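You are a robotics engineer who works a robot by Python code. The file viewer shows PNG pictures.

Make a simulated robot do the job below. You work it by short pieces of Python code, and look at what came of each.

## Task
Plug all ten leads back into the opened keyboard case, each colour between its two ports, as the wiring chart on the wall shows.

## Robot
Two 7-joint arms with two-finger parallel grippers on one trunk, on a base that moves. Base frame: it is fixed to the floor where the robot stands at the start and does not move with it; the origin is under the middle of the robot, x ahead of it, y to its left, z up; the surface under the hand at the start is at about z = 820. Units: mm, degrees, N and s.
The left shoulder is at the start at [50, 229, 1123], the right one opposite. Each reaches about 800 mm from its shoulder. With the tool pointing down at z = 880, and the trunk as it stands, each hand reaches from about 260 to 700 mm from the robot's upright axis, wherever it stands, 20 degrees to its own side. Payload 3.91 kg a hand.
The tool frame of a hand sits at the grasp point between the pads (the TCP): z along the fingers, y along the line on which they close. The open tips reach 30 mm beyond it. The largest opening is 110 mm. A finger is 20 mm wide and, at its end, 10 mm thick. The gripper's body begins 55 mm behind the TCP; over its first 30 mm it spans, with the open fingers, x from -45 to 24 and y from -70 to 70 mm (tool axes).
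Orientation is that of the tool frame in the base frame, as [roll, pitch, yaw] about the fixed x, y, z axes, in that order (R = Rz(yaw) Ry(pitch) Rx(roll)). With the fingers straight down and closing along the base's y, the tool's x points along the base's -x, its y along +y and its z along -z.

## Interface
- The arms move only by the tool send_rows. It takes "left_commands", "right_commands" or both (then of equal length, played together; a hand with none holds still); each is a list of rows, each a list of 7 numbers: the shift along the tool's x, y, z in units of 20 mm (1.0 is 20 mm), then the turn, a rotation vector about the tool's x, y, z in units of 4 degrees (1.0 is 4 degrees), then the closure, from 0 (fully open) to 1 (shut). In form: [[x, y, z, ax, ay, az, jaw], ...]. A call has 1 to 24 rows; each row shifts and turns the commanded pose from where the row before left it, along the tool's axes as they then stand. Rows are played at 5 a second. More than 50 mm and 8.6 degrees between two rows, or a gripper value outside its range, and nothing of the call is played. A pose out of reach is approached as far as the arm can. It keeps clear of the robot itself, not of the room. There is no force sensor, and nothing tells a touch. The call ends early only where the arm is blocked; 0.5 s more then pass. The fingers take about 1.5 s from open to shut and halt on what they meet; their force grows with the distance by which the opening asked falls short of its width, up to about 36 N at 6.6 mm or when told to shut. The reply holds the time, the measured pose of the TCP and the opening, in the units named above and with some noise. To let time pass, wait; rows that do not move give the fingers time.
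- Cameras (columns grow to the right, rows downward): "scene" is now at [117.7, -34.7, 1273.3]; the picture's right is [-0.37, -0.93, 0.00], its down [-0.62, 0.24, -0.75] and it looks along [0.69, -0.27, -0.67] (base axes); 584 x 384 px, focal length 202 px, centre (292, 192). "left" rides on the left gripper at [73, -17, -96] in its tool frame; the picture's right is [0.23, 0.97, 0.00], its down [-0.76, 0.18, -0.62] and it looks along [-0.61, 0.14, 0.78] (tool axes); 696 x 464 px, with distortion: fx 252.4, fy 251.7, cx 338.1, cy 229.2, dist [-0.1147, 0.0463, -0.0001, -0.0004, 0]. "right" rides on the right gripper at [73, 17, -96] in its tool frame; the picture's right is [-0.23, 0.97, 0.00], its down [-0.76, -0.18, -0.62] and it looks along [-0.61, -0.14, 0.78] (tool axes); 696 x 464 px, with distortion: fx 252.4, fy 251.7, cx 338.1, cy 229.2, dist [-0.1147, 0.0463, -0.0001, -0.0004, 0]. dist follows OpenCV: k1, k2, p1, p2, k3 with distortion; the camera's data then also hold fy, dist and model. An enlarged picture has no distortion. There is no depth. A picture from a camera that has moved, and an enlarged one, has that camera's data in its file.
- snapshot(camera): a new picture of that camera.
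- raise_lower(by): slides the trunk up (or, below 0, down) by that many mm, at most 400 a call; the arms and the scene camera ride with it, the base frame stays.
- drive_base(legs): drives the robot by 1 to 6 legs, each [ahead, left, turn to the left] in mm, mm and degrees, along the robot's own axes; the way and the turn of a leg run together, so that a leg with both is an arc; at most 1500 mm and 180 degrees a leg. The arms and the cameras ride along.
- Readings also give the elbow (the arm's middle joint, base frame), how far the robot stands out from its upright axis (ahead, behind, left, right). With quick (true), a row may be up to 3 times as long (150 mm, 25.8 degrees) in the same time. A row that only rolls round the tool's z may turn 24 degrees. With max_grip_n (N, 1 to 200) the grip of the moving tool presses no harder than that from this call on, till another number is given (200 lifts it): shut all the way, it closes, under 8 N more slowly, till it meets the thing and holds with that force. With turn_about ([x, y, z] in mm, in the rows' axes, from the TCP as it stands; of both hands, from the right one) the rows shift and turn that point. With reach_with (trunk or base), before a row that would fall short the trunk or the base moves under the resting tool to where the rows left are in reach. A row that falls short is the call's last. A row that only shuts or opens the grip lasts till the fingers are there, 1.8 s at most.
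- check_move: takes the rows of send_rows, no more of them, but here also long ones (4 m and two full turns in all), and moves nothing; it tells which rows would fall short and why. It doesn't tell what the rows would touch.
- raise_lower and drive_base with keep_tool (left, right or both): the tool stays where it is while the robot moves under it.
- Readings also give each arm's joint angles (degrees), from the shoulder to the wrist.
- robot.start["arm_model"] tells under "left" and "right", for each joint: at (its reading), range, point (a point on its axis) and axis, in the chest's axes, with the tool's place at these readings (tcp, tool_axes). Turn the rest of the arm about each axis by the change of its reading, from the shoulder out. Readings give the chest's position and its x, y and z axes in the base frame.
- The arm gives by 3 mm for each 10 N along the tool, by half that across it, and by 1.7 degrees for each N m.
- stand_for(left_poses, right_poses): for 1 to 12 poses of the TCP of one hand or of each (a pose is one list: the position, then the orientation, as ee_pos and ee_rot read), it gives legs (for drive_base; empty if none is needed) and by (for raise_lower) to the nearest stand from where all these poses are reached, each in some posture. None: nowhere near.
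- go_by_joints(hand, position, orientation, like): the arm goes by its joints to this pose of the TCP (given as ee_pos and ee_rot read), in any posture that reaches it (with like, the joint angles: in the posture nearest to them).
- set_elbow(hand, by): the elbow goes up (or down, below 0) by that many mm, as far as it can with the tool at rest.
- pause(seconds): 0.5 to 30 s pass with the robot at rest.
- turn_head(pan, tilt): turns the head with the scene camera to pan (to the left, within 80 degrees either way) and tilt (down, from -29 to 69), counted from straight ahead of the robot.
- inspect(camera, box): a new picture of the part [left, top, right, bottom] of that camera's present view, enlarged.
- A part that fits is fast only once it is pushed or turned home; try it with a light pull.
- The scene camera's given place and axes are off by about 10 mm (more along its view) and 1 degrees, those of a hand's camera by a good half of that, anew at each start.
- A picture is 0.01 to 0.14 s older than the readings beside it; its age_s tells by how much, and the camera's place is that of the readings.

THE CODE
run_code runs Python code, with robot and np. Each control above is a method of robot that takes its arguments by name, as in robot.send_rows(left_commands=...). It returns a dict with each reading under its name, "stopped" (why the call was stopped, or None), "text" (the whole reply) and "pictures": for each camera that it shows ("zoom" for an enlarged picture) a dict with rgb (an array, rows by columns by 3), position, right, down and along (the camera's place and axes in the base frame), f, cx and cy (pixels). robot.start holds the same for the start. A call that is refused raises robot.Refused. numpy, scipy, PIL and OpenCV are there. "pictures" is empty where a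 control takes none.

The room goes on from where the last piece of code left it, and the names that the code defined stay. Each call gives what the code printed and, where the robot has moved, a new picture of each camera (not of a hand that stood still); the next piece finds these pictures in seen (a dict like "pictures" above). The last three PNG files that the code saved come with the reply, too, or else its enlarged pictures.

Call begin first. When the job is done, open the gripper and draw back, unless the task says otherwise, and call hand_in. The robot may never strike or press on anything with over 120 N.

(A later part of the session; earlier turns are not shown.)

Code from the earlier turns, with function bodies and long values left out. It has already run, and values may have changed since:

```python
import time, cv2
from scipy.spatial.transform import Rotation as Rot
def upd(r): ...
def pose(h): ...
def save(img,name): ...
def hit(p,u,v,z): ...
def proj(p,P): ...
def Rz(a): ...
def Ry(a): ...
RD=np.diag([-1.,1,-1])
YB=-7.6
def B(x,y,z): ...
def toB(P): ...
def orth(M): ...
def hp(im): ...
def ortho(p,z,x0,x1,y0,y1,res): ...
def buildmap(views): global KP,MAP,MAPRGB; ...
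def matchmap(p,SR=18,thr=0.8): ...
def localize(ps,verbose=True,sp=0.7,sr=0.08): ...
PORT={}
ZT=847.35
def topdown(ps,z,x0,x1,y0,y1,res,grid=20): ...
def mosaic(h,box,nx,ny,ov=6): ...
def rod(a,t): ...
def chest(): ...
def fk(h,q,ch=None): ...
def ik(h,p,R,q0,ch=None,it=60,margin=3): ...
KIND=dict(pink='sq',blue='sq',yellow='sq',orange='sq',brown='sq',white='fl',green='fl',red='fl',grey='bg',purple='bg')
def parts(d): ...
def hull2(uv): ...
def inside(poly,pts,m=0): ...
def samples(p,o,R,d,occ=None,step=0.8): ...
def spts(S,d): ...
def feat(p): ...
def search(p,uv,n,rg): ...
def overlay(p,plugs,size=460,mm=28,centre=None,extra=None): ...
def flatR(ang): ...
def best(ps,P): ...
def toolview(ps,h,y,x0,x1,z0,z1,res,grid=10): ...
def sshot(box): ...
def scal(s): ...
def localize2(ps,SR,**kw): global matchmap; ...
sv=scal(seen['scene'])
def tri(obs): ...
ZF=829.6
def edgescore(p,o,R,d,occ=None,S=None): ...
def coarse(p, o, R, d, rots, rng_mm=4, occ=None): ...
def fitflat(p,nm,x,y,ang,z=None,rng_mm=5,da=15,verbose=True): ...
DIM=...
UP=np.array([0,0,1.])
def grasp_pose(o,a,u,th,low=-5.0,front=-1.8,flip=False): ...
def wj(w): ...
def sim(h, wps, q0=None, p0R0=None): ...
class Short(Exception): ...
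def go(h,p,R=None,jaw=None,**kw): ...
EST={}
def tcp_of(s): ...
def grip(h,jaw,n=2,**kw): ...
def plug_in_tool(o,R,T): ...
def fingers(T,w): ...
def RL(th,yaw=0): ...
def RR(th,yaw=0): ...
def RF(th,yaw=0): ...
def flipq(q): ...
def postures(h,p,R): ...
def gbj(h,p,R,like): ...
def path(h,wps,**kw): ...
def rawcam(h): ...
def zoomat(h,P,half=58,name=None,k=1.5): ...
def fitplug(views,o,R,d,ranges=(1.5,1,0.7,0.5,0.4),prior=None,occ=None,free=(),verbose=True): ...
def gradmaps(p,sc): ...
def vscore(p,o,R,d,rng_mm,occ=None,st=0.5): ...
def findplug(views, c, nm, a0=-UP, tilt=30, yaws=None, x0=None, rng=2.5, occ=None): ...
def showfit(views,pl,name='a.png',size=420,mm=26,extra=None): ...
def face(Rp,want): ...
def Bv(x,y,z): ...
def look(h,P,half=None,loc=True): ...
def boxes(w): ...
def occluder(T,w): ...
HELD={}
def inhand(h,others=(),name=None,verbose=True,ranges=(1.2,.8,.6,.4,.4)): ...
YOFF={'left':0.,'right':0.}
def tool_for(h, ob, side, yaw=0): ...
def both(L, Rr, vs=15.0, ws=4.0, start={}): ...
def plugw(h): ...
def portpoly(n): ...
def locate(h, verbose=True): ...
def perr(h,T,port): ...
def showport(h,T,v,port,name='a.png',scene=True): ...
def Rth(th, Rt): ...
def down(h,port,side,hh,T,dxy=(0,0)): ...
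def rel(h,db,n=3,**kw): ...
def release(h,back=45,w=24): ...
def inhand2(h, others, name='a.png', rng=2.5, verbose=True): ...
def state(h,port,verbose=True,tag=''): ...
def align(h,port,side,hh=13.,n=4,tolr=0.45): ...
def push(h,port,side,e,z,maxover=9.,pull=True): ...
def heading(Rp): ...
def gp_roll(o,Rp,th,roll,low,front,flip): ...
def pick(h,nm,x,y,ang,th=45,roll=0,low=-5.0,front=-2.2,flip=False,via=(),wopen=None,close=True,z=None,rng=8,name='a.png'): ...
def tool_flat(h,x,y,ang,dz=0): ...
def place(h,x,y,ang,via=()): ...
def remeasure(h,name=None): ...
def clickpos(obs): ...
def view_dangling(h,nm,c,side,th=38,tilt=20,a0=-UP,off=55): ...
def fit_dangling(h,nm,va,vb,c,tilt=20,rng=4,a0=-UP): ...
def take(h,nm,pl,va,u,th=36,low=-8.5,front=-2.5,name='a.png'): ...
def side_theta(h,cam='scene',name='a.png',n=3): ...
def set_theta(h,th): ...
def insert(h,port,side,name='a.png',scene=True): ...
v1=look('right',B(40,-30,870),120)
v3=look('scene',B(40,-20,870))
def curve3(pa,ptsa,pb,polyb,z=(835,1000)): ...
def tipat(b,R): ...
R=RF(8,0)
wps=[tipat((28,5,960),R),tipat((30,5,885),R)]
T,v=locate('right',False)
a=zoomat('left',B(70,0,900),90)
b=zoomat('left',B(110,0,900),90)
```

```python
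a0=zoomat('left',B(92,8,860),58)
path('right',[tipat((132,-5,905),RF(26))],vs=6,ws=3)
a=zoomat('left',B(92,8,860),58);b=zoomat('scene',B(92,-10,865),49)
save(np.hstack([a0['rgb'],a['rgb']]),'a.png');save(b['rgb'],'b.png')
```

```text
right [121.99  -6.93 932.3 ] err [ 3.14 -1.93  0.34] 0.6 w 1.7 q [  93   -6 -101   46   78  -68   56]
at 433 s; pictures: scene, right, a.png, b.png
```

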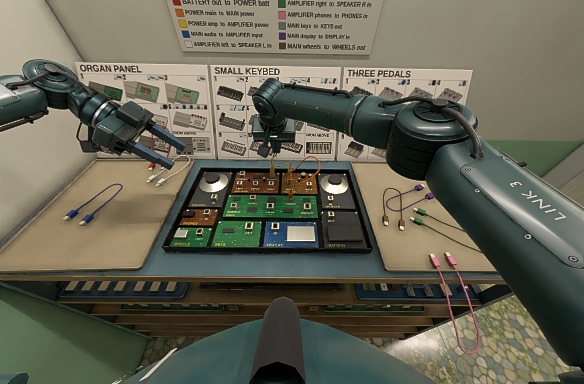

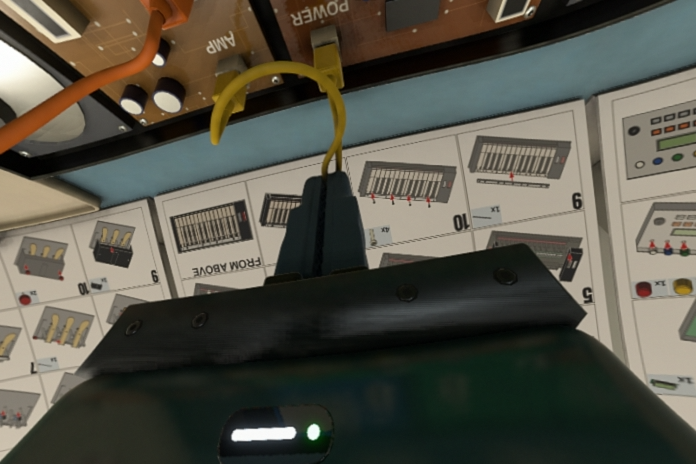

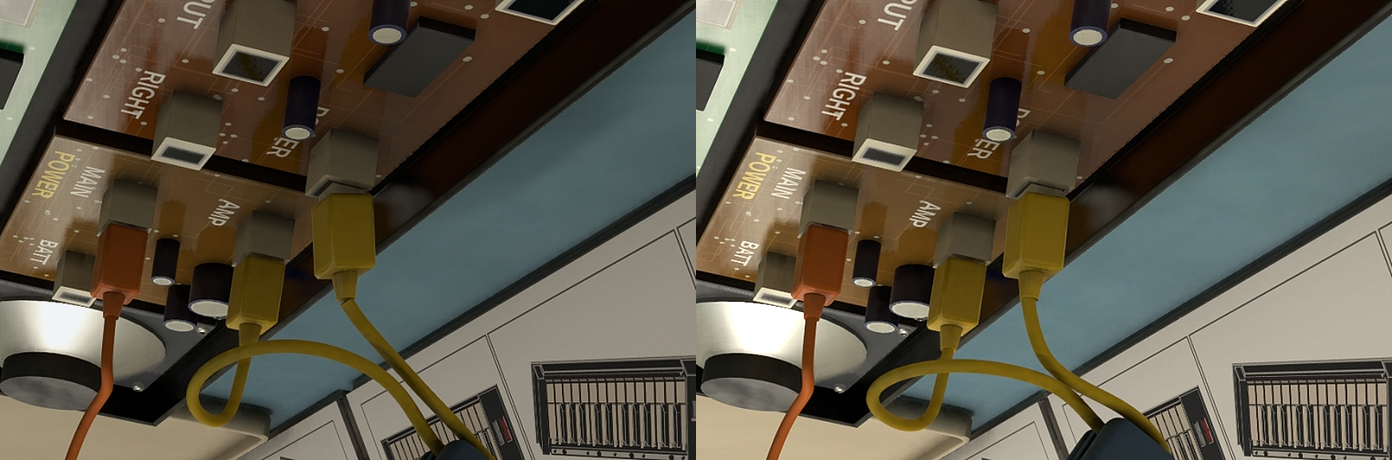

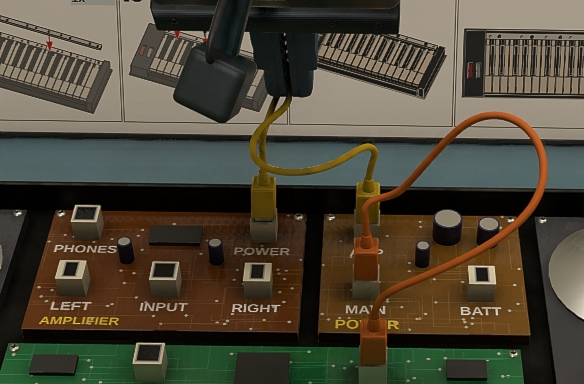

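```python
grip('right',wj(20))
P,R=pose('right');path('right',[(P+UP*60-R[:,2]*10,R),(B(20,-150,1040),RF(15,50))],vs=12)
go('left',B(70,110,930),RL(40),jaw=wj(45));upd(robot.pause(seconds=1))
c=B(92,8,862)
va=look('left',c,70);vb=look('scene',c)
d0=dict(DIM['sq'],tl=2.5,cl=0.1,ch=0.1)
pl=fitplug([va,vb],B(92,8,ZT+3),Rz(YB)@np.diag([1.,-1,-1]),d0,ranges=(2.5,2,1.5,1,.7,.5))
print(toB(pl[0])-[92.05,7.95,ZT],Rz(-YB)@pl[1][:,2]);showfit([va,vb],pl[:3],'a.png')
zoomat('scene',B(60,-30,890),60,'b.png',1.2);
```

```text
right width 19.8
right [  19.59 -147.61 1040.9 ] err [-0.41  2.39  0.9 ] 0.3 w 19.8 q [101  30 -87  84  97 -84   5]
left [ 67.68 109.01 930.3 ] err [-2.32 -0.99  0.3 ] 0.4 w 44.5 q [  90   34 -101   60  -45   67  104]
fit n 124 inl 0.84 med 0.087 sd [0.1  0.49 0.16 1.72 0.5  0.71] off [-0. -0. -0.]
[0.16 0.71 2.78] [-0.06  0.09 -0.99]
at 441 s; pictures: scene, right, left, a.png, b.png
```

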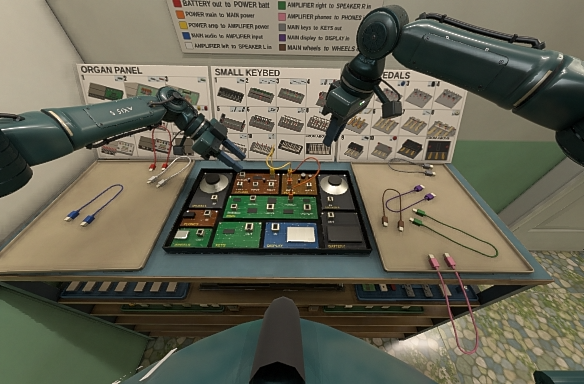

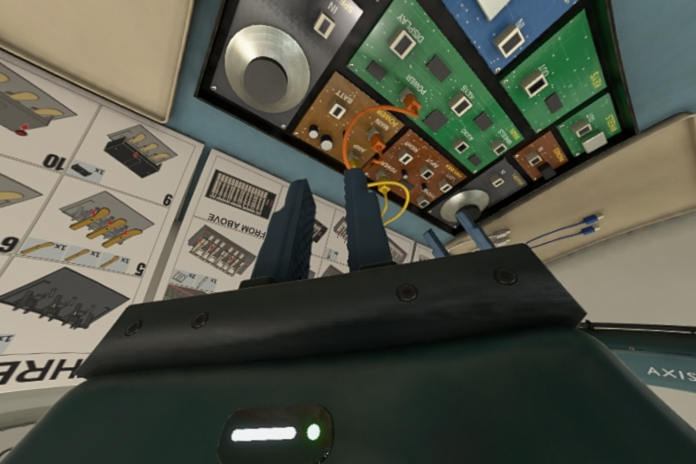

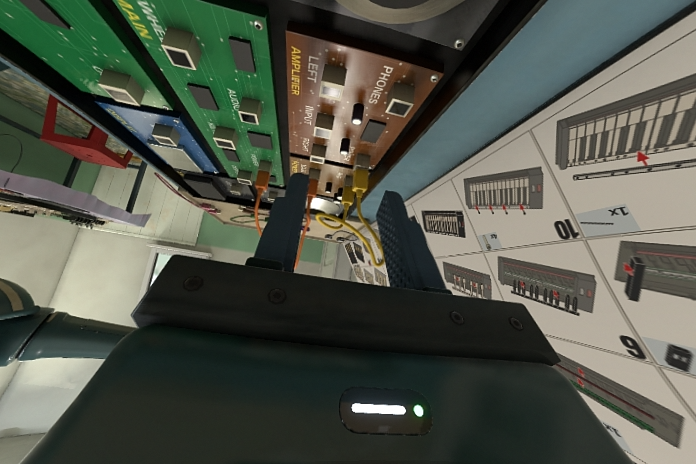

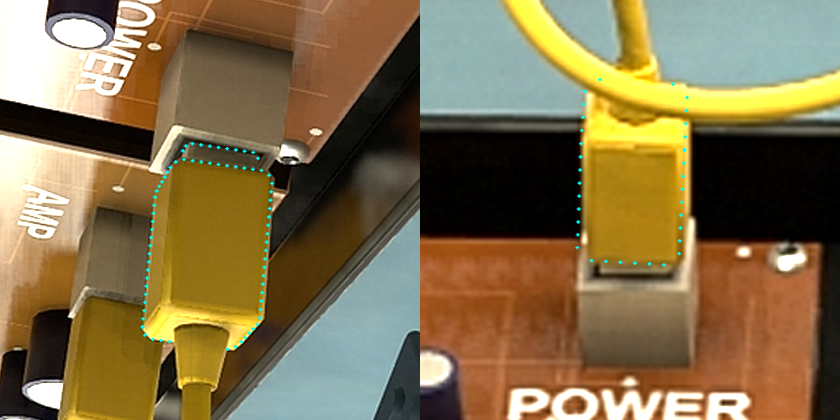

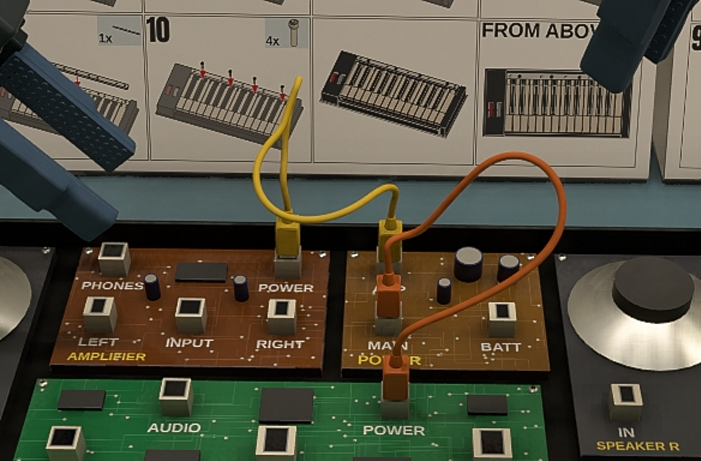

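```python
def reseat(h,nm,port,side,h0,va,th=42):
    p=PORT[port];o=B(p['x'],p['y'],ZT+h0);Rw=Rz(YB)@np.diag([1.,-1,-1]);u=Bv(*side,0);d=DIM[KIND[nm]]
    w=d['bx'] if abs(side[1])>0.5 else d['by']
    pg,Rg=grasp_pose(o,-UP,u,th,low=-6,front=-3)
    path(h,[(pg+u*30+UP*8,Rg,wj(w+10))],vs=12,ws=4,start=tcp_of(va),verbose=False);upd(robot.pause(seconds=0.5))
    T,v=locate(h,False);path(h,[(pg,Rg)],vs=6,start=T,verbose=False)
    for i in range(2):
        upd(robot.pause(seconds=0.5));T,v=locate(h,False);print('err',(T[0]-pg)@Rz(YB))
        if np.linalg.norm(T[0]-pg)<0.8:break
        path(h,[(T[0]+(pg-T[0])*0.8,T[1],None,2)],start=T,verbose=False)
    grip(h,1.0);T,v=locate(h,False)
    ot,Rt=plug_in_tool(o,Rw,T);ot[1]=YOFF[h];HELD[h]=dict(nm=nm,o=ot,R=Rth(np.degrees(np.arctan2(Rt[0,2],Rt[2,2])),Rt),sth=2)
    e,z,T,v=state(h,port,tag='gripped');cz=z;sd=np.array(side,float);zp=z;ff=0
    for i in range(8):
        over=z-cz
        if over>8.5:break
        want=0.33*(over+2);rel(h,(*(-sd*(want-ff)),-2.));ff=want;cz-=2
        e,z,T,v=state(h,port,tag='push over %.1f'%(z-cz))
        if z<0.9 and zp-z<0.15 and z-cz>6:break
        zp=z
    rel(h,(*(sd*ff),z-cz+2));e,z,T,v=state(h,port,tag='pull');rel(h,(0,0,-2))
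    showport(h,T,v,port,'b.png',scene=False)
reseat('left','yellow','yellow1',(0,1),2.8,va)
```

```text
err [ 0.32 -0.1   0.65]
left width 11.5
  gripped tip (0.23 0.00) h 2.79 tilt (0.3 -0.0)
  push over 2.0 tip (0.21 -0.04) h 2.77 tilt (0.3 -0.2)
  push over 4.0 tip (0.19 -0.06) h 2.75 tilt (0.5 -0.2)
  push over 6.0 tip (0.20 -0.04) h 2.18 tilt (0.5 -0.2)
  push over 7.4 tip (0.21 0.01) h 0.66 tilt (0.3 -0.2)
  push over 7.9 tip (0.20 -0.02) h 0.57 tilt (0.4 -0.5)
  pull tip (0.16 -0.03) h 3.23 tilt (0.1 0.2)
at 456 s; pictures: scene, left, b.png
```

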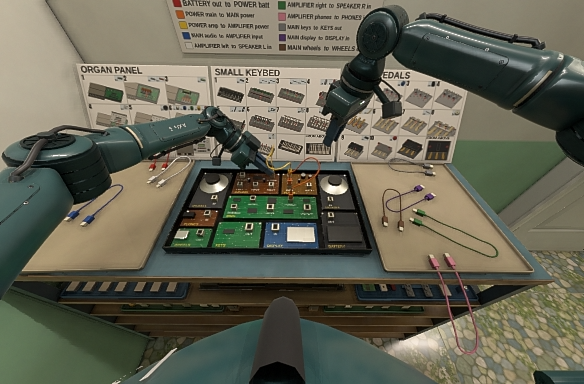

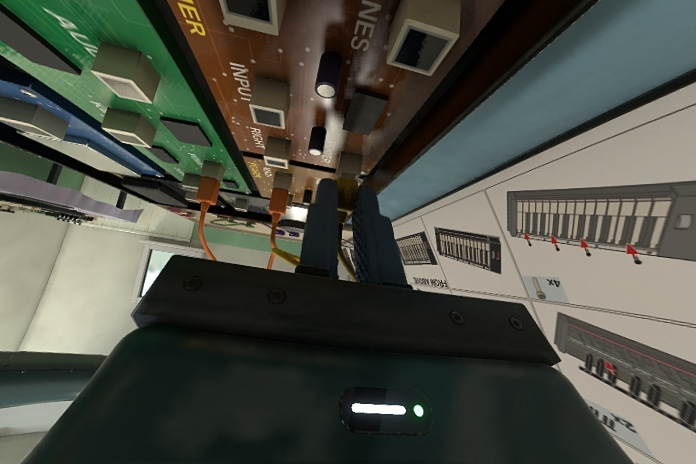

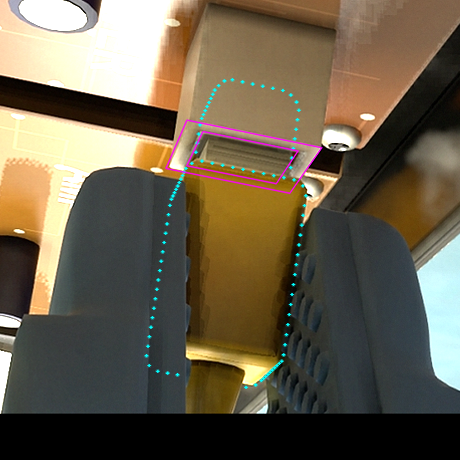

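```python
h='left';port='yellow1';sd=np.array([0,1.])
e,z,T,v=state(h,port,tag='now');H=HELD[h]
o,Rp,d,q=fitplug([v],T[0]+T[1]@H['o'],T[1]@H['R'],dict(DIM['sq'],tl=0.6,cl=.1,ch=.1),ranges=(.8,.6,.4,.4),occ=occluder(T,12.5),prior=lambda o,R:np.r_[(toB(o)[:2]-[92.05,7.95])/0.3,Rot.from_matrix(R@(T[1]@H['R']).T).as_rotvec()/0.02])
print('seen shoulder',toB(o)-[92.05,7.95,ZT]);z0=z
cz=z;ff=0;ims=[]
for i in range(6):
    over=z-cz
    if over>9:break
    want=0.33*(over+2);rel(h,(*(-sd*(want-ff)),-2.));ff=want;cz-=2
    e,z,T,v=state(h,port,tag='push over %.1f'%(z-cz))
H=HELD[h];c=B(92.05,7.95,ZT+3)
save(np.hstack([overlay(x,[],520,16,centre=c,extra=portpoly(port)[1:]) for x in(v,look('scene',c))]),'a.png');print(z,cz,ff)
```

```text
now tip (0.17 -0.02) h 3.30 tilt (0.2 -0.1)
fit n 51 inl 0.96 med 0.059 sd [0.14 0.29 0.15 0.99 0.64 0.93] off []
seen shoulder [0.06 0.   3.32]
  push over 2.0 tip (0.15 -0.03) h 3.29 tilt (0.3 -0.2)
  push over 4.0 tip (0.16 -0.03) h 3.29 tilt (0.4 -0.4)
  push over 6.0 tip (0.16 -0.05) h 3.24 tilt (0.3 -0.4)
  push over 7.9 tip (0.16 0.01) h 1.65 tilt (0.3 -0.2)
  push over 8.4 tip (0.17 0.03) h 0.65 tilt (0.3 -0.3)
  push over 9.4 tip (0.18 0.00) h 0.57 tilt (0.4 -0.5)
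0.5688882800568535 -8.699578888245696 3.086448391305062
at 464 s; pictures: scene, a.png
```

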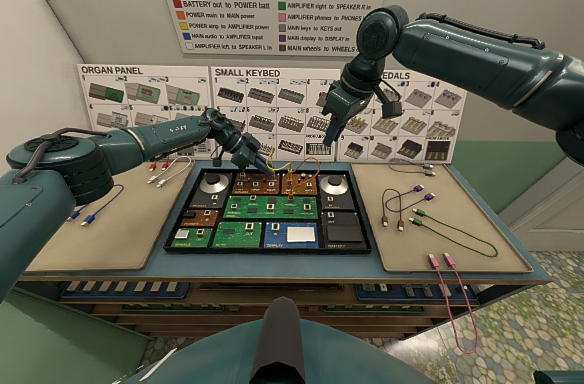

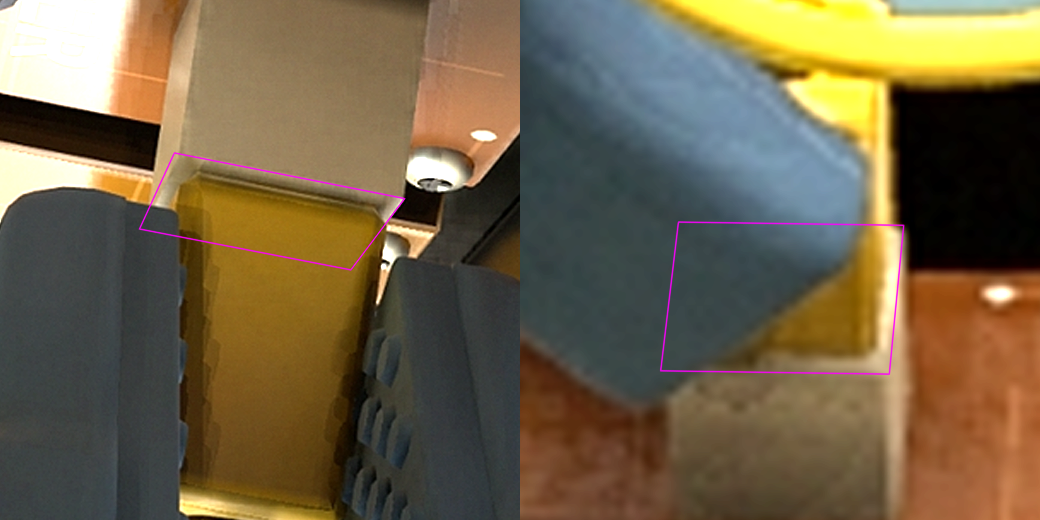

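```python
for i in range(7):
    dz=2 if i<4 else 1
    dl=min(ff,0.33*dz);rel(h,(*(sd*dl),dz));ff-=dl;cz+=dz
    e,z,T,v=state(h,port,tag='cmd %.1f'%cz)
    if z>0.9:break
```

```text
cmd -6.7 tip (0.15 -0.03) h 0.52 tilt (0.5 -0.4)
  cmd -4.7 tip (0.16 0.03) h 0.56 tilt (0.4 -0.4)
  cmd -2.7 tip (0.15 0.02) h 0.55 tilt (0.3 -0.4)
  cmd -0.7 tip (0.13 0.03) h 0.55 tilt (0.3 -0.2)
  cmd 0.3 tip (0.11 0.03) h 0.55 tilt (0.4 -0.1)
  cmd 1.3 tip (0.09 0.08) h 0.58 tilt (0.3 -0.1)
  cmd 2.3 tip (0.08 0.09) h 0.60 tilt (0.3 -0.1)
at 473 s; pictures: scene, 954_zoom.png, 957_zoom.png, 958_zoom.png
```

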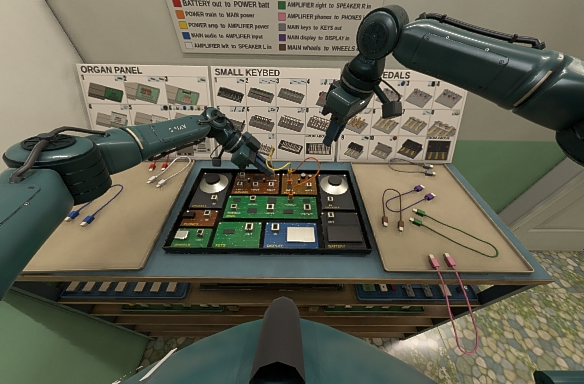

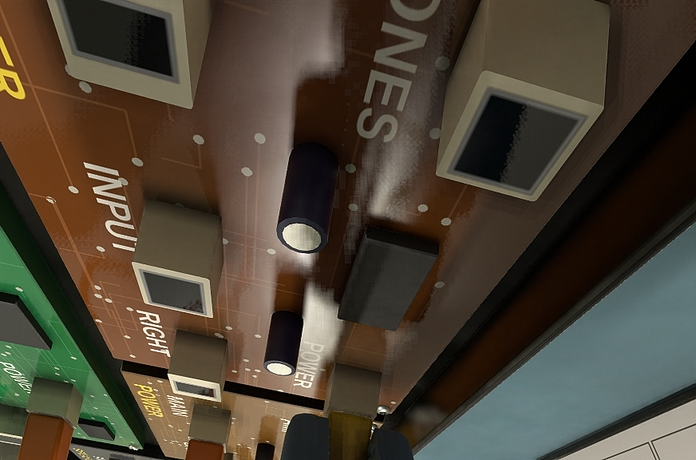

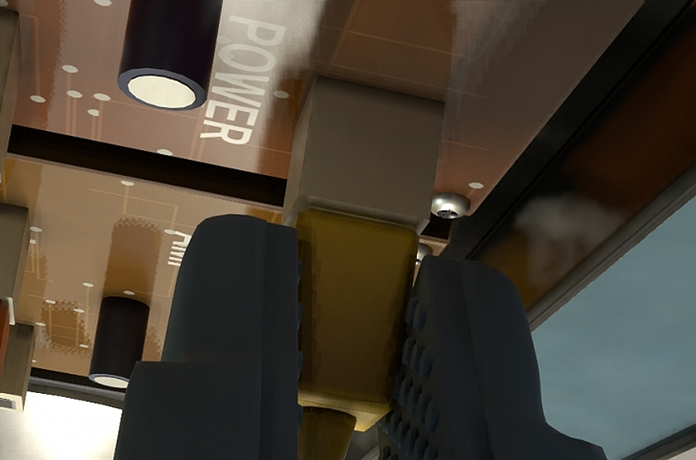

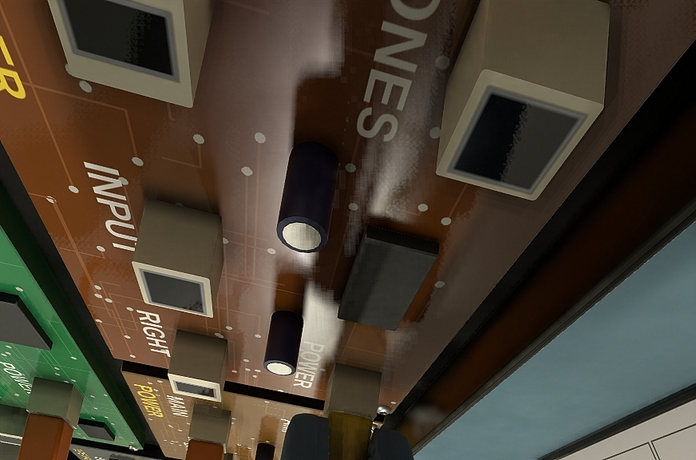

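```python
T0,v=locate(h,False);grip(h,wj(23));upd(robot.pause(seconds=0.5));T1,v=locate(h,False);print('tool jumped',(T1[0]-T0[0])@Rz(YB),np.degrees(Rot.from_matrix(T1[1]@T0[1].T).as_rotvec())@Rz(YB))
def seated(views,nm,port,h0=0.3,occ=None):
    p=PORT[port];d=dict(DIM[KIND[nm]],tl=0.3,cl=.1,ch=.1);Rw=Rz(YB)@np.diag([1.,-1,-1])
    o,Rp,d,q=fitplug(views,B(p['x'],p['y'],ZT+h0),Rw,d,ranges=(1.2,.8,.6,.4,.4),occ=occ,verbose=False,prior=lambda o,R:np.r_[(toB(o)[:2]-[p['x'],p['y']])/0.15,Rot.from_matrix(R@Rw.T).as_rotvec()/0.02])
    print(port,'shoulder',toB(o)-[p['x'],p['y'],ZT],'tilt',np.degrees((Rz(-YB)@Rp)[:2,2]),'inl %.2f'%q);return o,Rp,d
pl=seated([v],'yellow','yellow1',occ=occluder(T1,23));ims=[overlay(v,[pl],330,18)]
P,R=pose(h);path(h,[(P-R[:,2]*25+Bv(0,15,0),R),(B(55,75,915),RL(45),wj(70))],vs=8,verbose=False);Hs=HELD.pop(h);upd(robot.pause(seconds=0.5))
for nm,port in(('yellow','yellow1'),('orange','orange1'),('orange','orange2')):
    p=PORT[port];x=look(h,B(p['x'],p['y'],ZT+5),58);pl=seated([x],nm,port);ims.append(overlay(x,[pl],330,18))
save(np.hstack(ims),'a.png')
```

```text
left width 22.7
tool jumped [-0.01 -0.02 -1.01] [-0.01  0.   -0.01]
yellow1 shoulder [ 0.01 -0.    0.54] tilt [0.16 0.39] inl 1.00
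yellow1 shoulder [0.09 0.03 0.61] tilt [-0.    0.29] inl 0.97
orange1 shoulder [ 0.05 -0.01  0.13] tilt [0.11 0.53] inl 1.00
orange2 shoulder [ 0.04 -0.    0.29] tilt [ 0.1  -0.11] inl 0.94
at 479 s; pictures: scene, left, a.png
```

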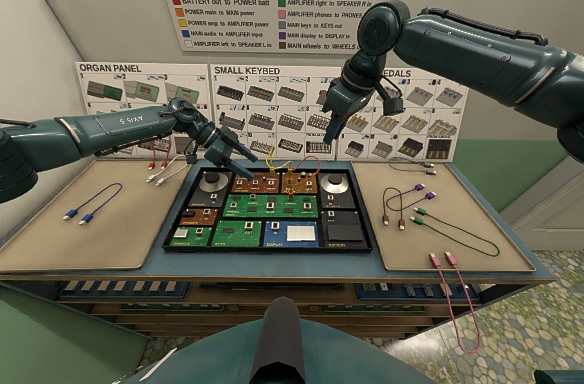

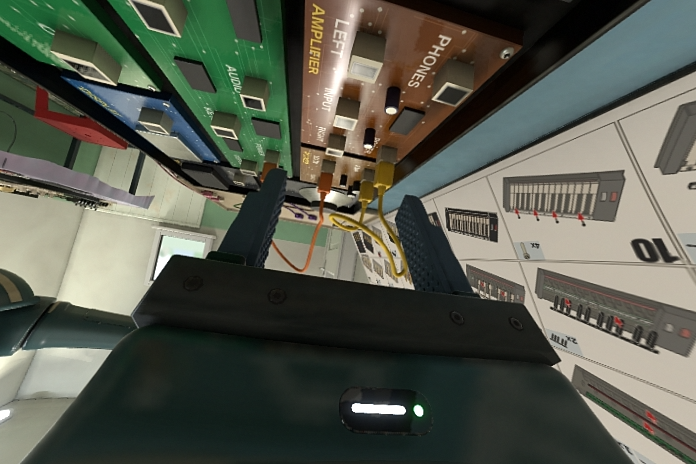

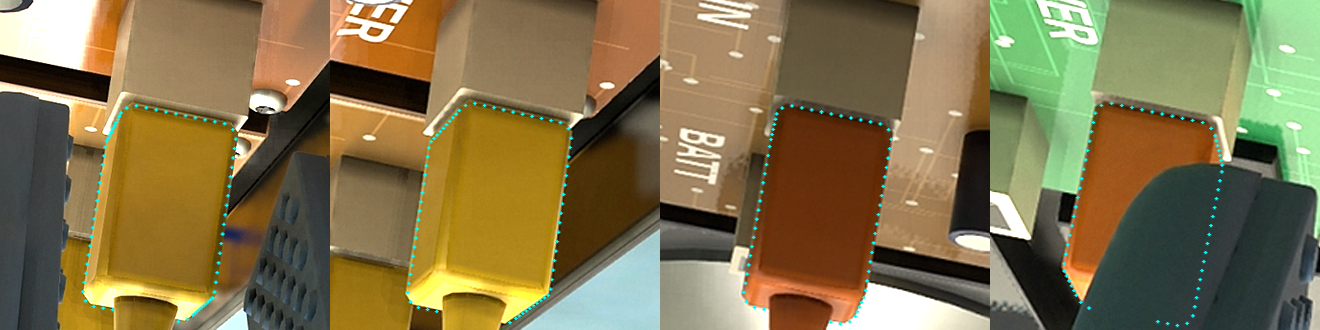

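```python
def regrip(h,nm,port,side,h0,th=42):
    p=PORT[port];o=B(p['x'],p['y'],ZT+h0);Rw=Rz(YB)@np.diag([1.,-1,-1]);u=Bv(*side,0);d=DIM[KIND[nm]]
    w=d['bx'] if abs(side[1])>0.5 else d['by']
    pg,Rg=grasp_pose(o,-UP,u,th,low=-6,front=-3)
    path(h,[(pg+u*30+UP*8,Rg,wj(w+10))],vs=12,ws=4,verbose=False);upd(robot.pause(seconds=0.5))
    T,v=locate(h,False);path(h,[(pg,Rg)],vs=6,start=T,verbose=False)
    for i in range(3):
        upd(robot.pause(seconds=0.5));T,v=locate(h,False)
        if np.linalg.norm(T[0]-pg)<0.8 or i==2:break
        path(h,[(T[0]+(pg-T[0])*0.8,T[1],None,2)],start=T,verbose=False)
    grip(h,1.0);T,v=locate(h,False)
    ot,Rt=plug_in_tool(o,Rw,T);ot[1]=YOFF[h];HELD[h]=dict(nm=nm,o=ot,R=Rth(np.degrees(np.arctan2(Rt[0,2],Rt[2,2])),Rt),sth=2)
regrip('left','yellow','yellow1',(0,1),0.55)
e,z,T,v=state(h,'yellow1',tag='gripped');cz=z
for i in range(9):
    rel(h,(0,-0.25,0.75));cz+=0.75;e,z,T,v=state(h,'yellow1',tag='cmd %.2f'%cz)
    if z>2.5:break
showport(h,T,v,'yellow1','a.png',scene=False)
```

```text
left width 11.6
  gripped tip (-0.19 0.01) h 0.55 tilt (0.1 0.0)
  cmd 1.30 tip (-0.18 0.01) h 0.55 tilt (0.0 0.1)
  cmd 2.05 tip (-0.16 0.04) h 0.58 tilt (-0.1 0.4)
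  cmd 2.80 tip (-0.15 0.01) h 0.59 tilt (0.1 0.3)
  cmd 3.55 tip (-0.15 0.03) h 0.61 tilt (0.1 0.5)
  cmd 4.30 tip (-0.16 0.03) h 0.65 tilt (0.1 0.6)
  cmd 5.05 tip (-0.15 0.03) h 0.76 tilt (0.1 0.6)
  cmd 5.80 tip (-0.16 0.01) h 1.62 tilt (0.1 0.6)
  cmd 6.55 tip (-0.14 0.01) h 1.71 tilt (-0.1 0.6)
  cmd 7.30 tip (-0.14 -0.04) h 2.41 tilt (0.0 0.7)
at 495 s; pictures: scene, left, a.png
```

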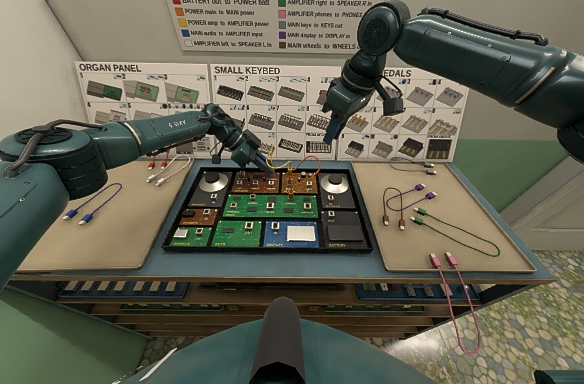

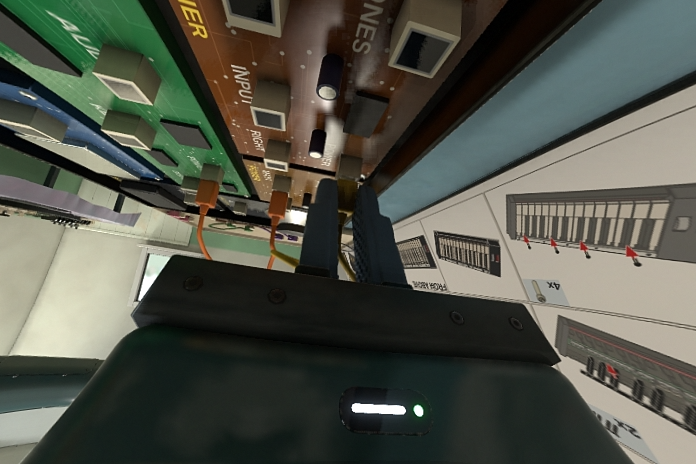

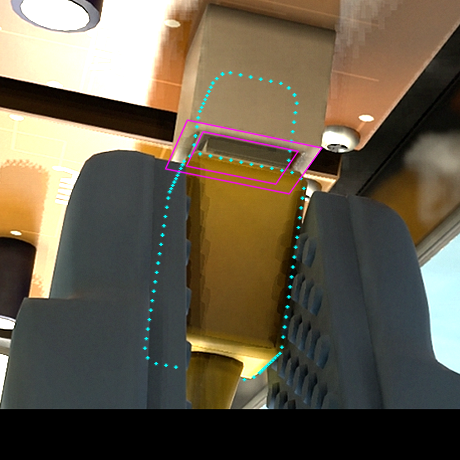

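```python
old=HELD[h]['o'].copy()
for i in range(4):
    rel(h,(0,0.5*(i>0),2.2),n=4);cz+=2.2;e,z,T,v=state(h,'yellow1',tag='cmd %.2f'%cz)
print('assumed',old,np.degrees(np.arctan2(HELD[h]['R'][0,2],HELD[h]['R'][2,2])))
rel(h,(0,0,8));upd(robot.pause(seconds=0.5))
r=inhand2('left',('scene',),'b.png');print('shift along axis',(r[0]-old)@HELD[h]['R'][:,2])
```

```text
cmd 9.50 tip (-0.17 -0.38) h 9.99 tilt (0.1 0.3)
  cmd 11.70 tip (-1.02 -1.53) h 10.75 tilt (0.0 0.0)
  cmd 13.90 tip (-0.50 -1.12) h 12.91 tilt (0.0 0.0)
  cmd 16.10 tip (-0.44 -1.13) h 15.92 tilt (0.0 0.0)
assumed [ 5.11 -0.37 36.99] 41.80325788571731
fit n 88 inl 0.94 med 0.056 sd [0.05 0.56 0.22 0.92 0.29 0.55] off []
left in hand [ 5.71 -0.33 36.29] tip [12.74 -0.28 43.68] theta 43.6 n [ 0.    1.   -0.01] loc [0.15]
depth shift 1.25 per view [1.25] [0.86] loc [0.15, 0.15]
fit n 114 inl 0.89 med 0.067 sd [0.06 0.48 0.19 0.96 0.32 0.56] off [-0.   -0.01 -0.  ]
left 2-view in hand [ 5.45 -0.25 36.76] theta 43.4
shift along axis 0.05162948694882323
at 503 s; pictures: scene, left, b.png
```

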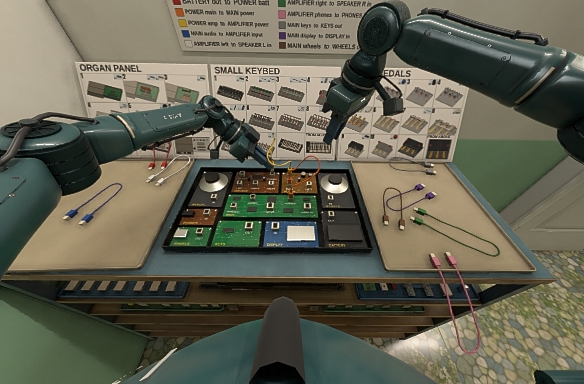

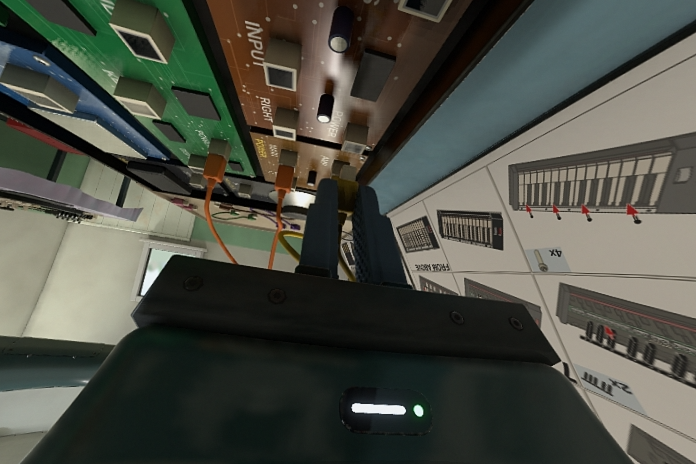

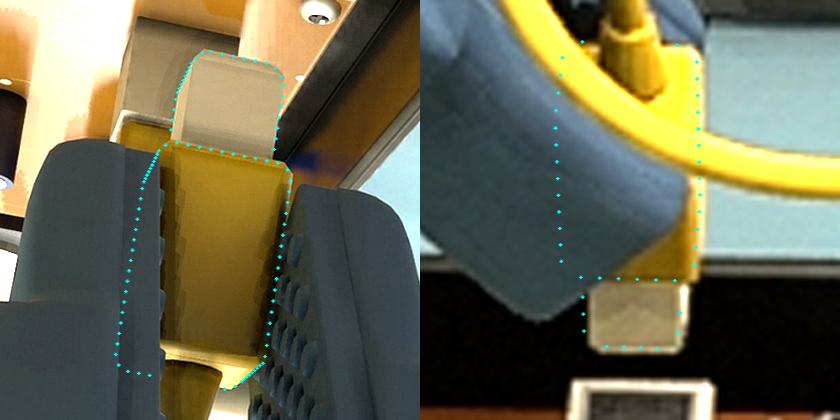

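```python
def push(h,port,side,e,z,maxover=10.,pull=1.5):
    side=np.array(side,float);lat=np.zeros(2);ff=0.
    rel(h,(*(-e*0.8),6.-z));cz=6.
    e,z,T,v=state(h,port,tag='enter')
    if z>8.9:
        rel(h,(0,0,13-cz));raise Short('did not enter')
    zprev=z;done=False
    for i in range(10):
        over=z-cz;dz=-3. if (z>1.5 and over<6) else -1.5
        if over>maxover:dz=0
        want=0.33*max(0,over-dz-min(z,-dz)*0.5)
        d=-side*(want-ff);ff=want;c=np.where(np.abs(e)>0.45,-np.sign(e)*0.5,0);lat+=c
        rel(h,(*(d+c),dz));cz+=dz
        e,z,T,v=state(h,port,tag='push cmd %.1f'%cz)
        if z<0.9 and zprev-z<0.12 and z-cz>7.5:done=True;break
        zprev=z
    if not done:
        rel(h,(*(side*ff),z-cz),n=10);raise Short('not seated')
    zs=z
    rel(h,(*(side*ff-lat*0.5),z-cz),n=10);rel(h,(0,0,pull),n=4);e,z,T,v=state(h,port,tag='pull')
    rel(h,(0,0,-pull))
    if z>zs+0.25:raise Short('came up on pull')
    return T,v
HELD[h].update(o=np.array([5.25,-0.3,36.9]))
insert('left','yellow1',(0,1))
```

```text
align tip (-0.99 -1.06) h 23.72 tilt (0.0 0.0)
  align tip (-0.06 0.11) h 12.85 tilt (0.0 0.0)
  enter tip (0.01 0.02) h 8.01 tilt (0.0 -0.2)
  push cmd 3.0 tip (0.01 0.01) h 6.54 tilt (0.0 -0.1)
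  push cmd 0.0 tip (0.03 0.03) h 5.44 tilt (0.1 -0.3)
  push cmd -3.0 tip (0.06 -0.00) h 4.32 tilt (0.1 -0.4)
  push cmd -4.5 tip (0.06 0.07) h 1.24 tilt (0.0 -0.2)
  push cmd -6.0 tip (0.09 0.08) h 0.46 tilt (-0.1 -0.3)
  push cmd -7.5 tip (0.09 0.03) h 0.39 tilt (0.1 -0.5)
  pull tip (0.06 0.12) h 0.42 tilt (-0.2 0.1)
at 518 s; pictures: scene, left, a.png
```

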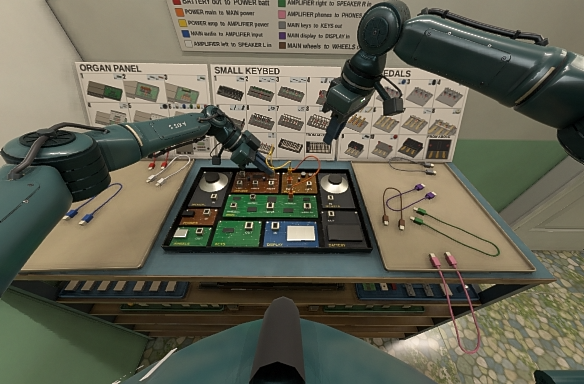

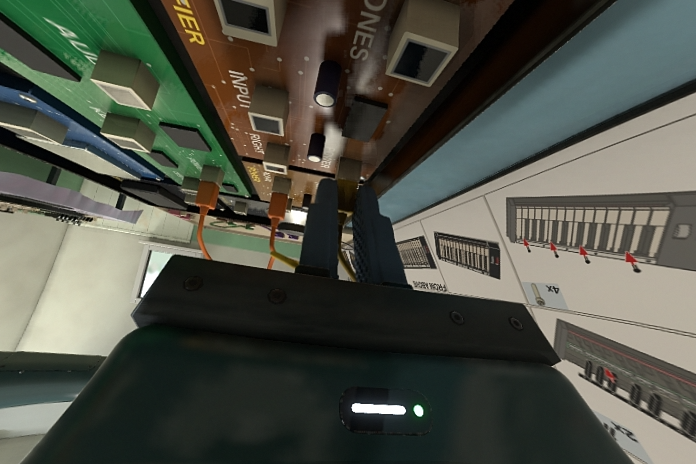

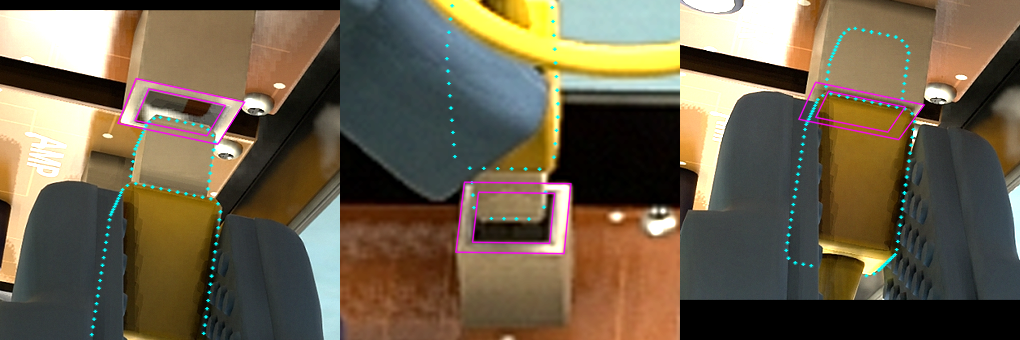

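```python
def release(h,port=None,back=45,dw=11):
    H=HELD[h];d=DIM[KIND[H['nm']]];k=int(np.argmax(np.abs(H['R'][1])));w=(d['bx'] if k==0 else d['by'])+dw
    T0,v=locate(h,False);grip(h,wj(w),2);upd(robot.pause(seconds=0.5));T,v=locate(h,False);HELD.pop(h);print('jump on release',(T[0]-T0[0])@Rz(YB))
    if port:
        pl=seated([v],H['nm'],port,occ=occluder(T,w));save(overlay(v,[pl],300,18),'s.png')
    P,R=pose(h);u=-R[:,2].copy();u[2]=0;u/=np.linalg.norm(u)
    path(h,[(P-R[:,2]*back*0.5+u*10,R),(P-R[:,2]*back+u*30+UP*20,R)],vs=8,verbose=False)
release('left','yellow1')
go('left',B(-30,200,1020),RL(30))
o=B(135,420,ZF);Rp=flatR(183)
for fl,via in((False,[(B(-50,260,1030),RF(0,180)),(B(-50,280,1030),RF(0,80))]),(True,[(B(-50,280,1030),RF(0,200))])):
    pg,Rg=gp_roll(o,Rp,115,0,-4,0,fl)
    print(fl,sim('left',via+[(pg+UP*45-Rg[:,2]*20,Rg),(pg,Rg)]))
```

```text
left width 23.6
jump on release [-0.05 -0.05  0.04]
yellow1 shoulder [ 0.   -0.01  0.45] tilt [0.08 0.38] inl 1.00
left [ -31.12  201.45 1021.2 ] err [-1.12  1.45  1.2 ] 0.2 w 23.6 q [ 110   57 -107   89  -53   76  117]
False [(array([ 114.,   56., -105.,   95.,  -76.,   94.,   38.]), 0, array([-299.,  427., 1195.])), (array([ 110.,   58., -100.,   94.,  -79.,   97.,  -65.]), 0, array([-305.,  434., 1182.])), (array([  87.,   54.,  -90.,   57., -100.,   61., -164.]), np.float64(46.4), array([-278.,  422., 1112.])), (array([  79.,   53.,  -85.,   52., -105.,   55., -164.]), np.float64(78.8), array([-276.,  417., 1086.]))]
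True [(array([ 115.,   57., -107.,   94.,  -76.,   94.,   54.]), 0, array([-308.,  433., 1196.])), (array([  93.,   48., -105.,   50.,  -82.,   57.,    4.]), 0, array([-254.,  399., 1130.])), (array([  85.,   43., -104.,   42.,  -79.,   51.,    0.]), 0, array([-238.,  381., 1097.]))]
at 524 s; pictures: scene, left, s.png
```

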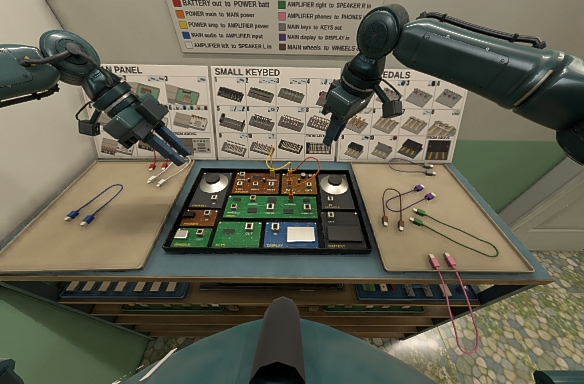

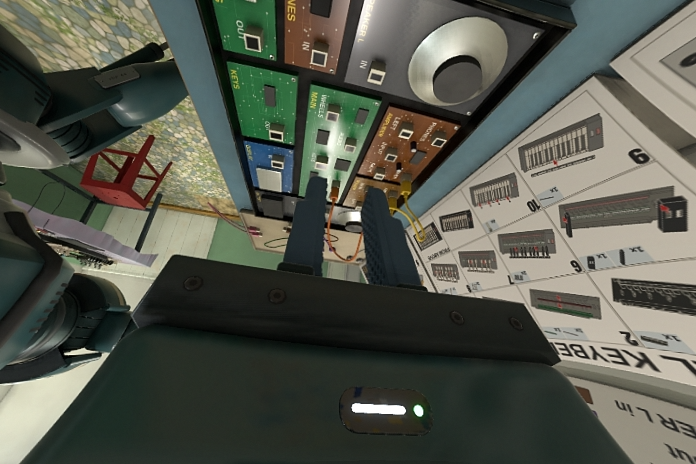

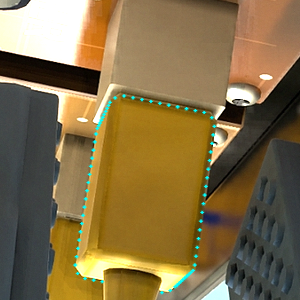

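```python
cur=scal(seen['scene'])
X_,e_=tri([(sv,399,183),(cur,208,67)]);print('manual top corner',toB(X_),e_)
pg,Rg=gp_roll(o,Rp,115,0,-4,0,True)
path('left',[(B(-50,280,1030),RF(0,200),wj(40)),(pg+UP*40-Rg[:,2]*40,Rg)],vs=25)
upd(robot.turn_head(pan=25,tilt=35));upd(robot.pause(seconds=0.5))
va=zoomat('left',o,80);vb=zoomat('scene',o,49)
save(np.hstack([va['rgb'],cv2.resize(vb['rgb'],(700,va['rgb'].shape[0]))]),'a.png')
```

```text
manual top corner [ 334.7   215.44 1085.71] [2.8825858809243177, 2.8825858809245593]
left [116.68 419.21 928.8 ] err [ 0.88  0.22 -3.65] 0.5 w 39.5 q [  94   50 -104   53  -83   58    6]
at 531 s; pictures: scene, left, a.png
```

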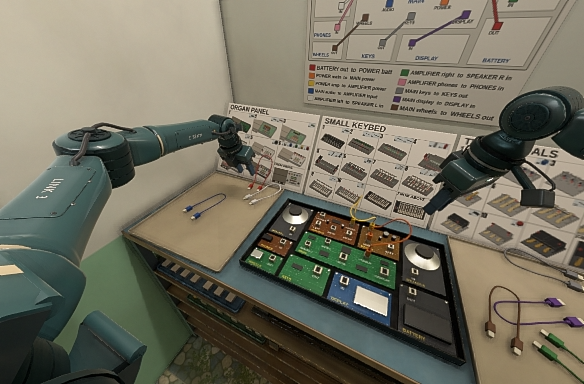

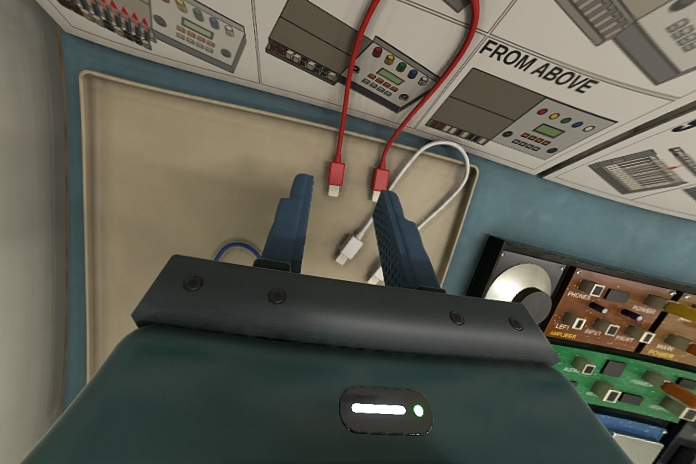

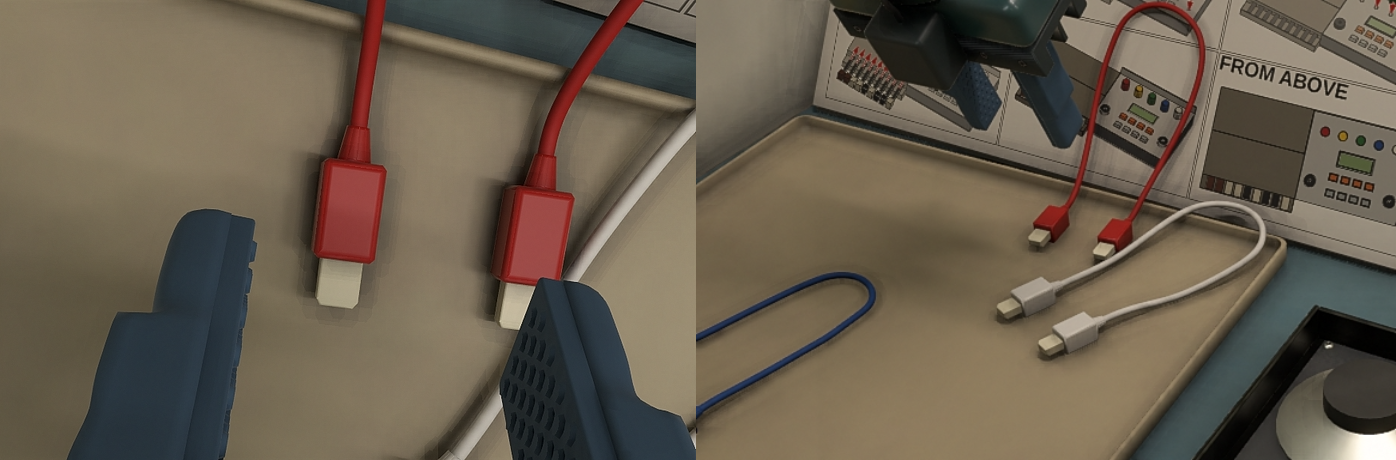

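```python
o,Rp=pick('left','red',135,420,183,th=112,low=-4.5,front=0.5,flip=True)
P,R=EST['left']
path('left',[(P+UP*30,R)],vs=10,start=EST['left'])
wps=[(B(60,410,1000),R),(B(-40,380,1100),RF(5,190)),tool_flat('left',-70,400,-90,235),tool_flat('left',-80,400,-45,235)]
print(sim('left',wps))
```

```text
left [129.5  419.92 908.8 ] err [-0.41  0.18 -1.38] 0.4 w 39.5 q [  91   43 -104   42  -80   60    1]
red [129.65 420.07 829.34] ang -173.6 score 0.90 inl 0.77
red [130.17 419.96 829.36] ang -173.1 score 0.91 inl 0.95
left [128.82 418.21 855.9 ] err [-0.01 -1.58  0.23] 0.2 w 23.6 q [  85   42 -104   39  -81   55    4]
left width 11.8
left [128.75 419.51 886.  ] err [-0.09 -0.28  0.33] 0.1 w 11.8 q [  89   43 -104   42  -82   58    6]
[(array([ 107.,   60., -106.,   72.,  -89.,   70.,   19.]), 0, array([-309.,  441., 1168.])), (array([ 120.,   57., -105.,   71.,  -76.,  109.,   24.]), 0, array([-310.,  430., 1211.])), (array([ 126.,   62., -112.,   92.,  -94.,  109.,  113.]), 0, array([-340.,  447., 1212.])), (array([ 133.,   53., -129.,   79.,  -77.,  111.,  150.]), 0, array([-320.,  420., 1249.]))]
at 537 s; pictures: scene, left, a.png
```

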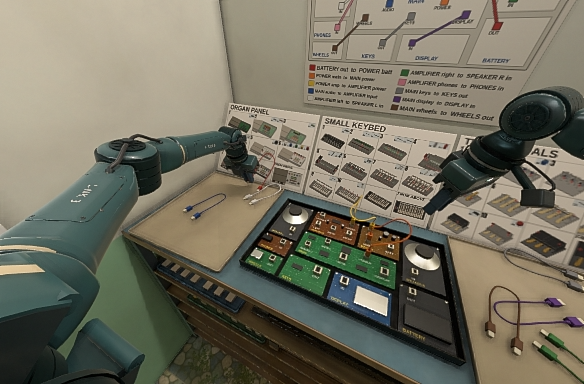

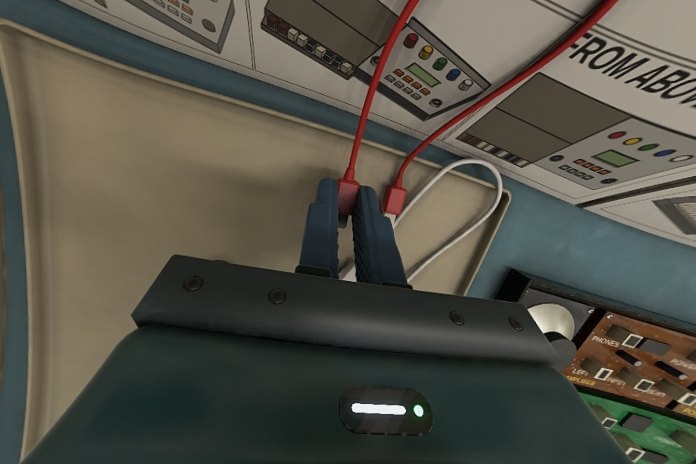

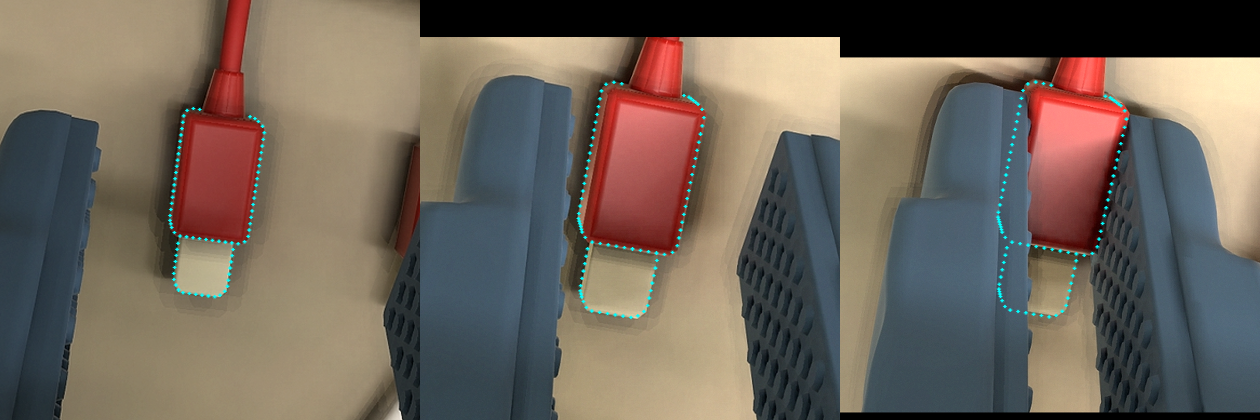

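```python
wps=[(B(100,405,1000),R),(B(70,395,1120),RF(-25,187)),(B(40,390,1190),RF(-30,187)),(B(-60,400,1190),RF(-22,187)),(B(-70,410,1180),Rz(YB)@Ry(-12)@Rz(250)@RD),(B(-70,420,1170),Rz(YB)@Ry(-12)@Rz(300)@RD)]
print(sim('left',wps));path('left',wps,vs=20,ws=5)
upd(robot.pause(seconds=1));zoomat('scene',pose('left')[0]-UP*190,110,'a.png',1.3);
```

```text
[(array([ 104.,   51., -105.,   59.,  -86.,   69.,   15.]), 0, array([-271.,  412., 1169.])), (array([ 117.,   54., -103.,   66.,  -87.,   81.,   18.]), 0, array([-297.,  421., 1211.])), (array([ 126.,   57., -101.,   72.,  -88.,   86.,   20.]), 0, array([-322.,  431., 1228.])), (array([ 133.,   69., -101.,   87.,  -85.,  100.,   24.]), 0, array([-377.,  464., 1210.])), (array([ 133.,   66., -103.,   80.,  -80.,  107.,   83.]), 0, array([-367.,  457., 1218.])), (array([ 133.,   67., -105.,   80.,  -81.,  106.,  132.]), 0, array([-371.,  460., 1214.]))]
left [ -71.05  420.6  1170.1 ] err [-1.05  0.6   0.1 ] 0.1 w 11.8 q [ 133   67 -104   79  -81  106  132]
at 550 s; pictures: scene, left, a.png
```

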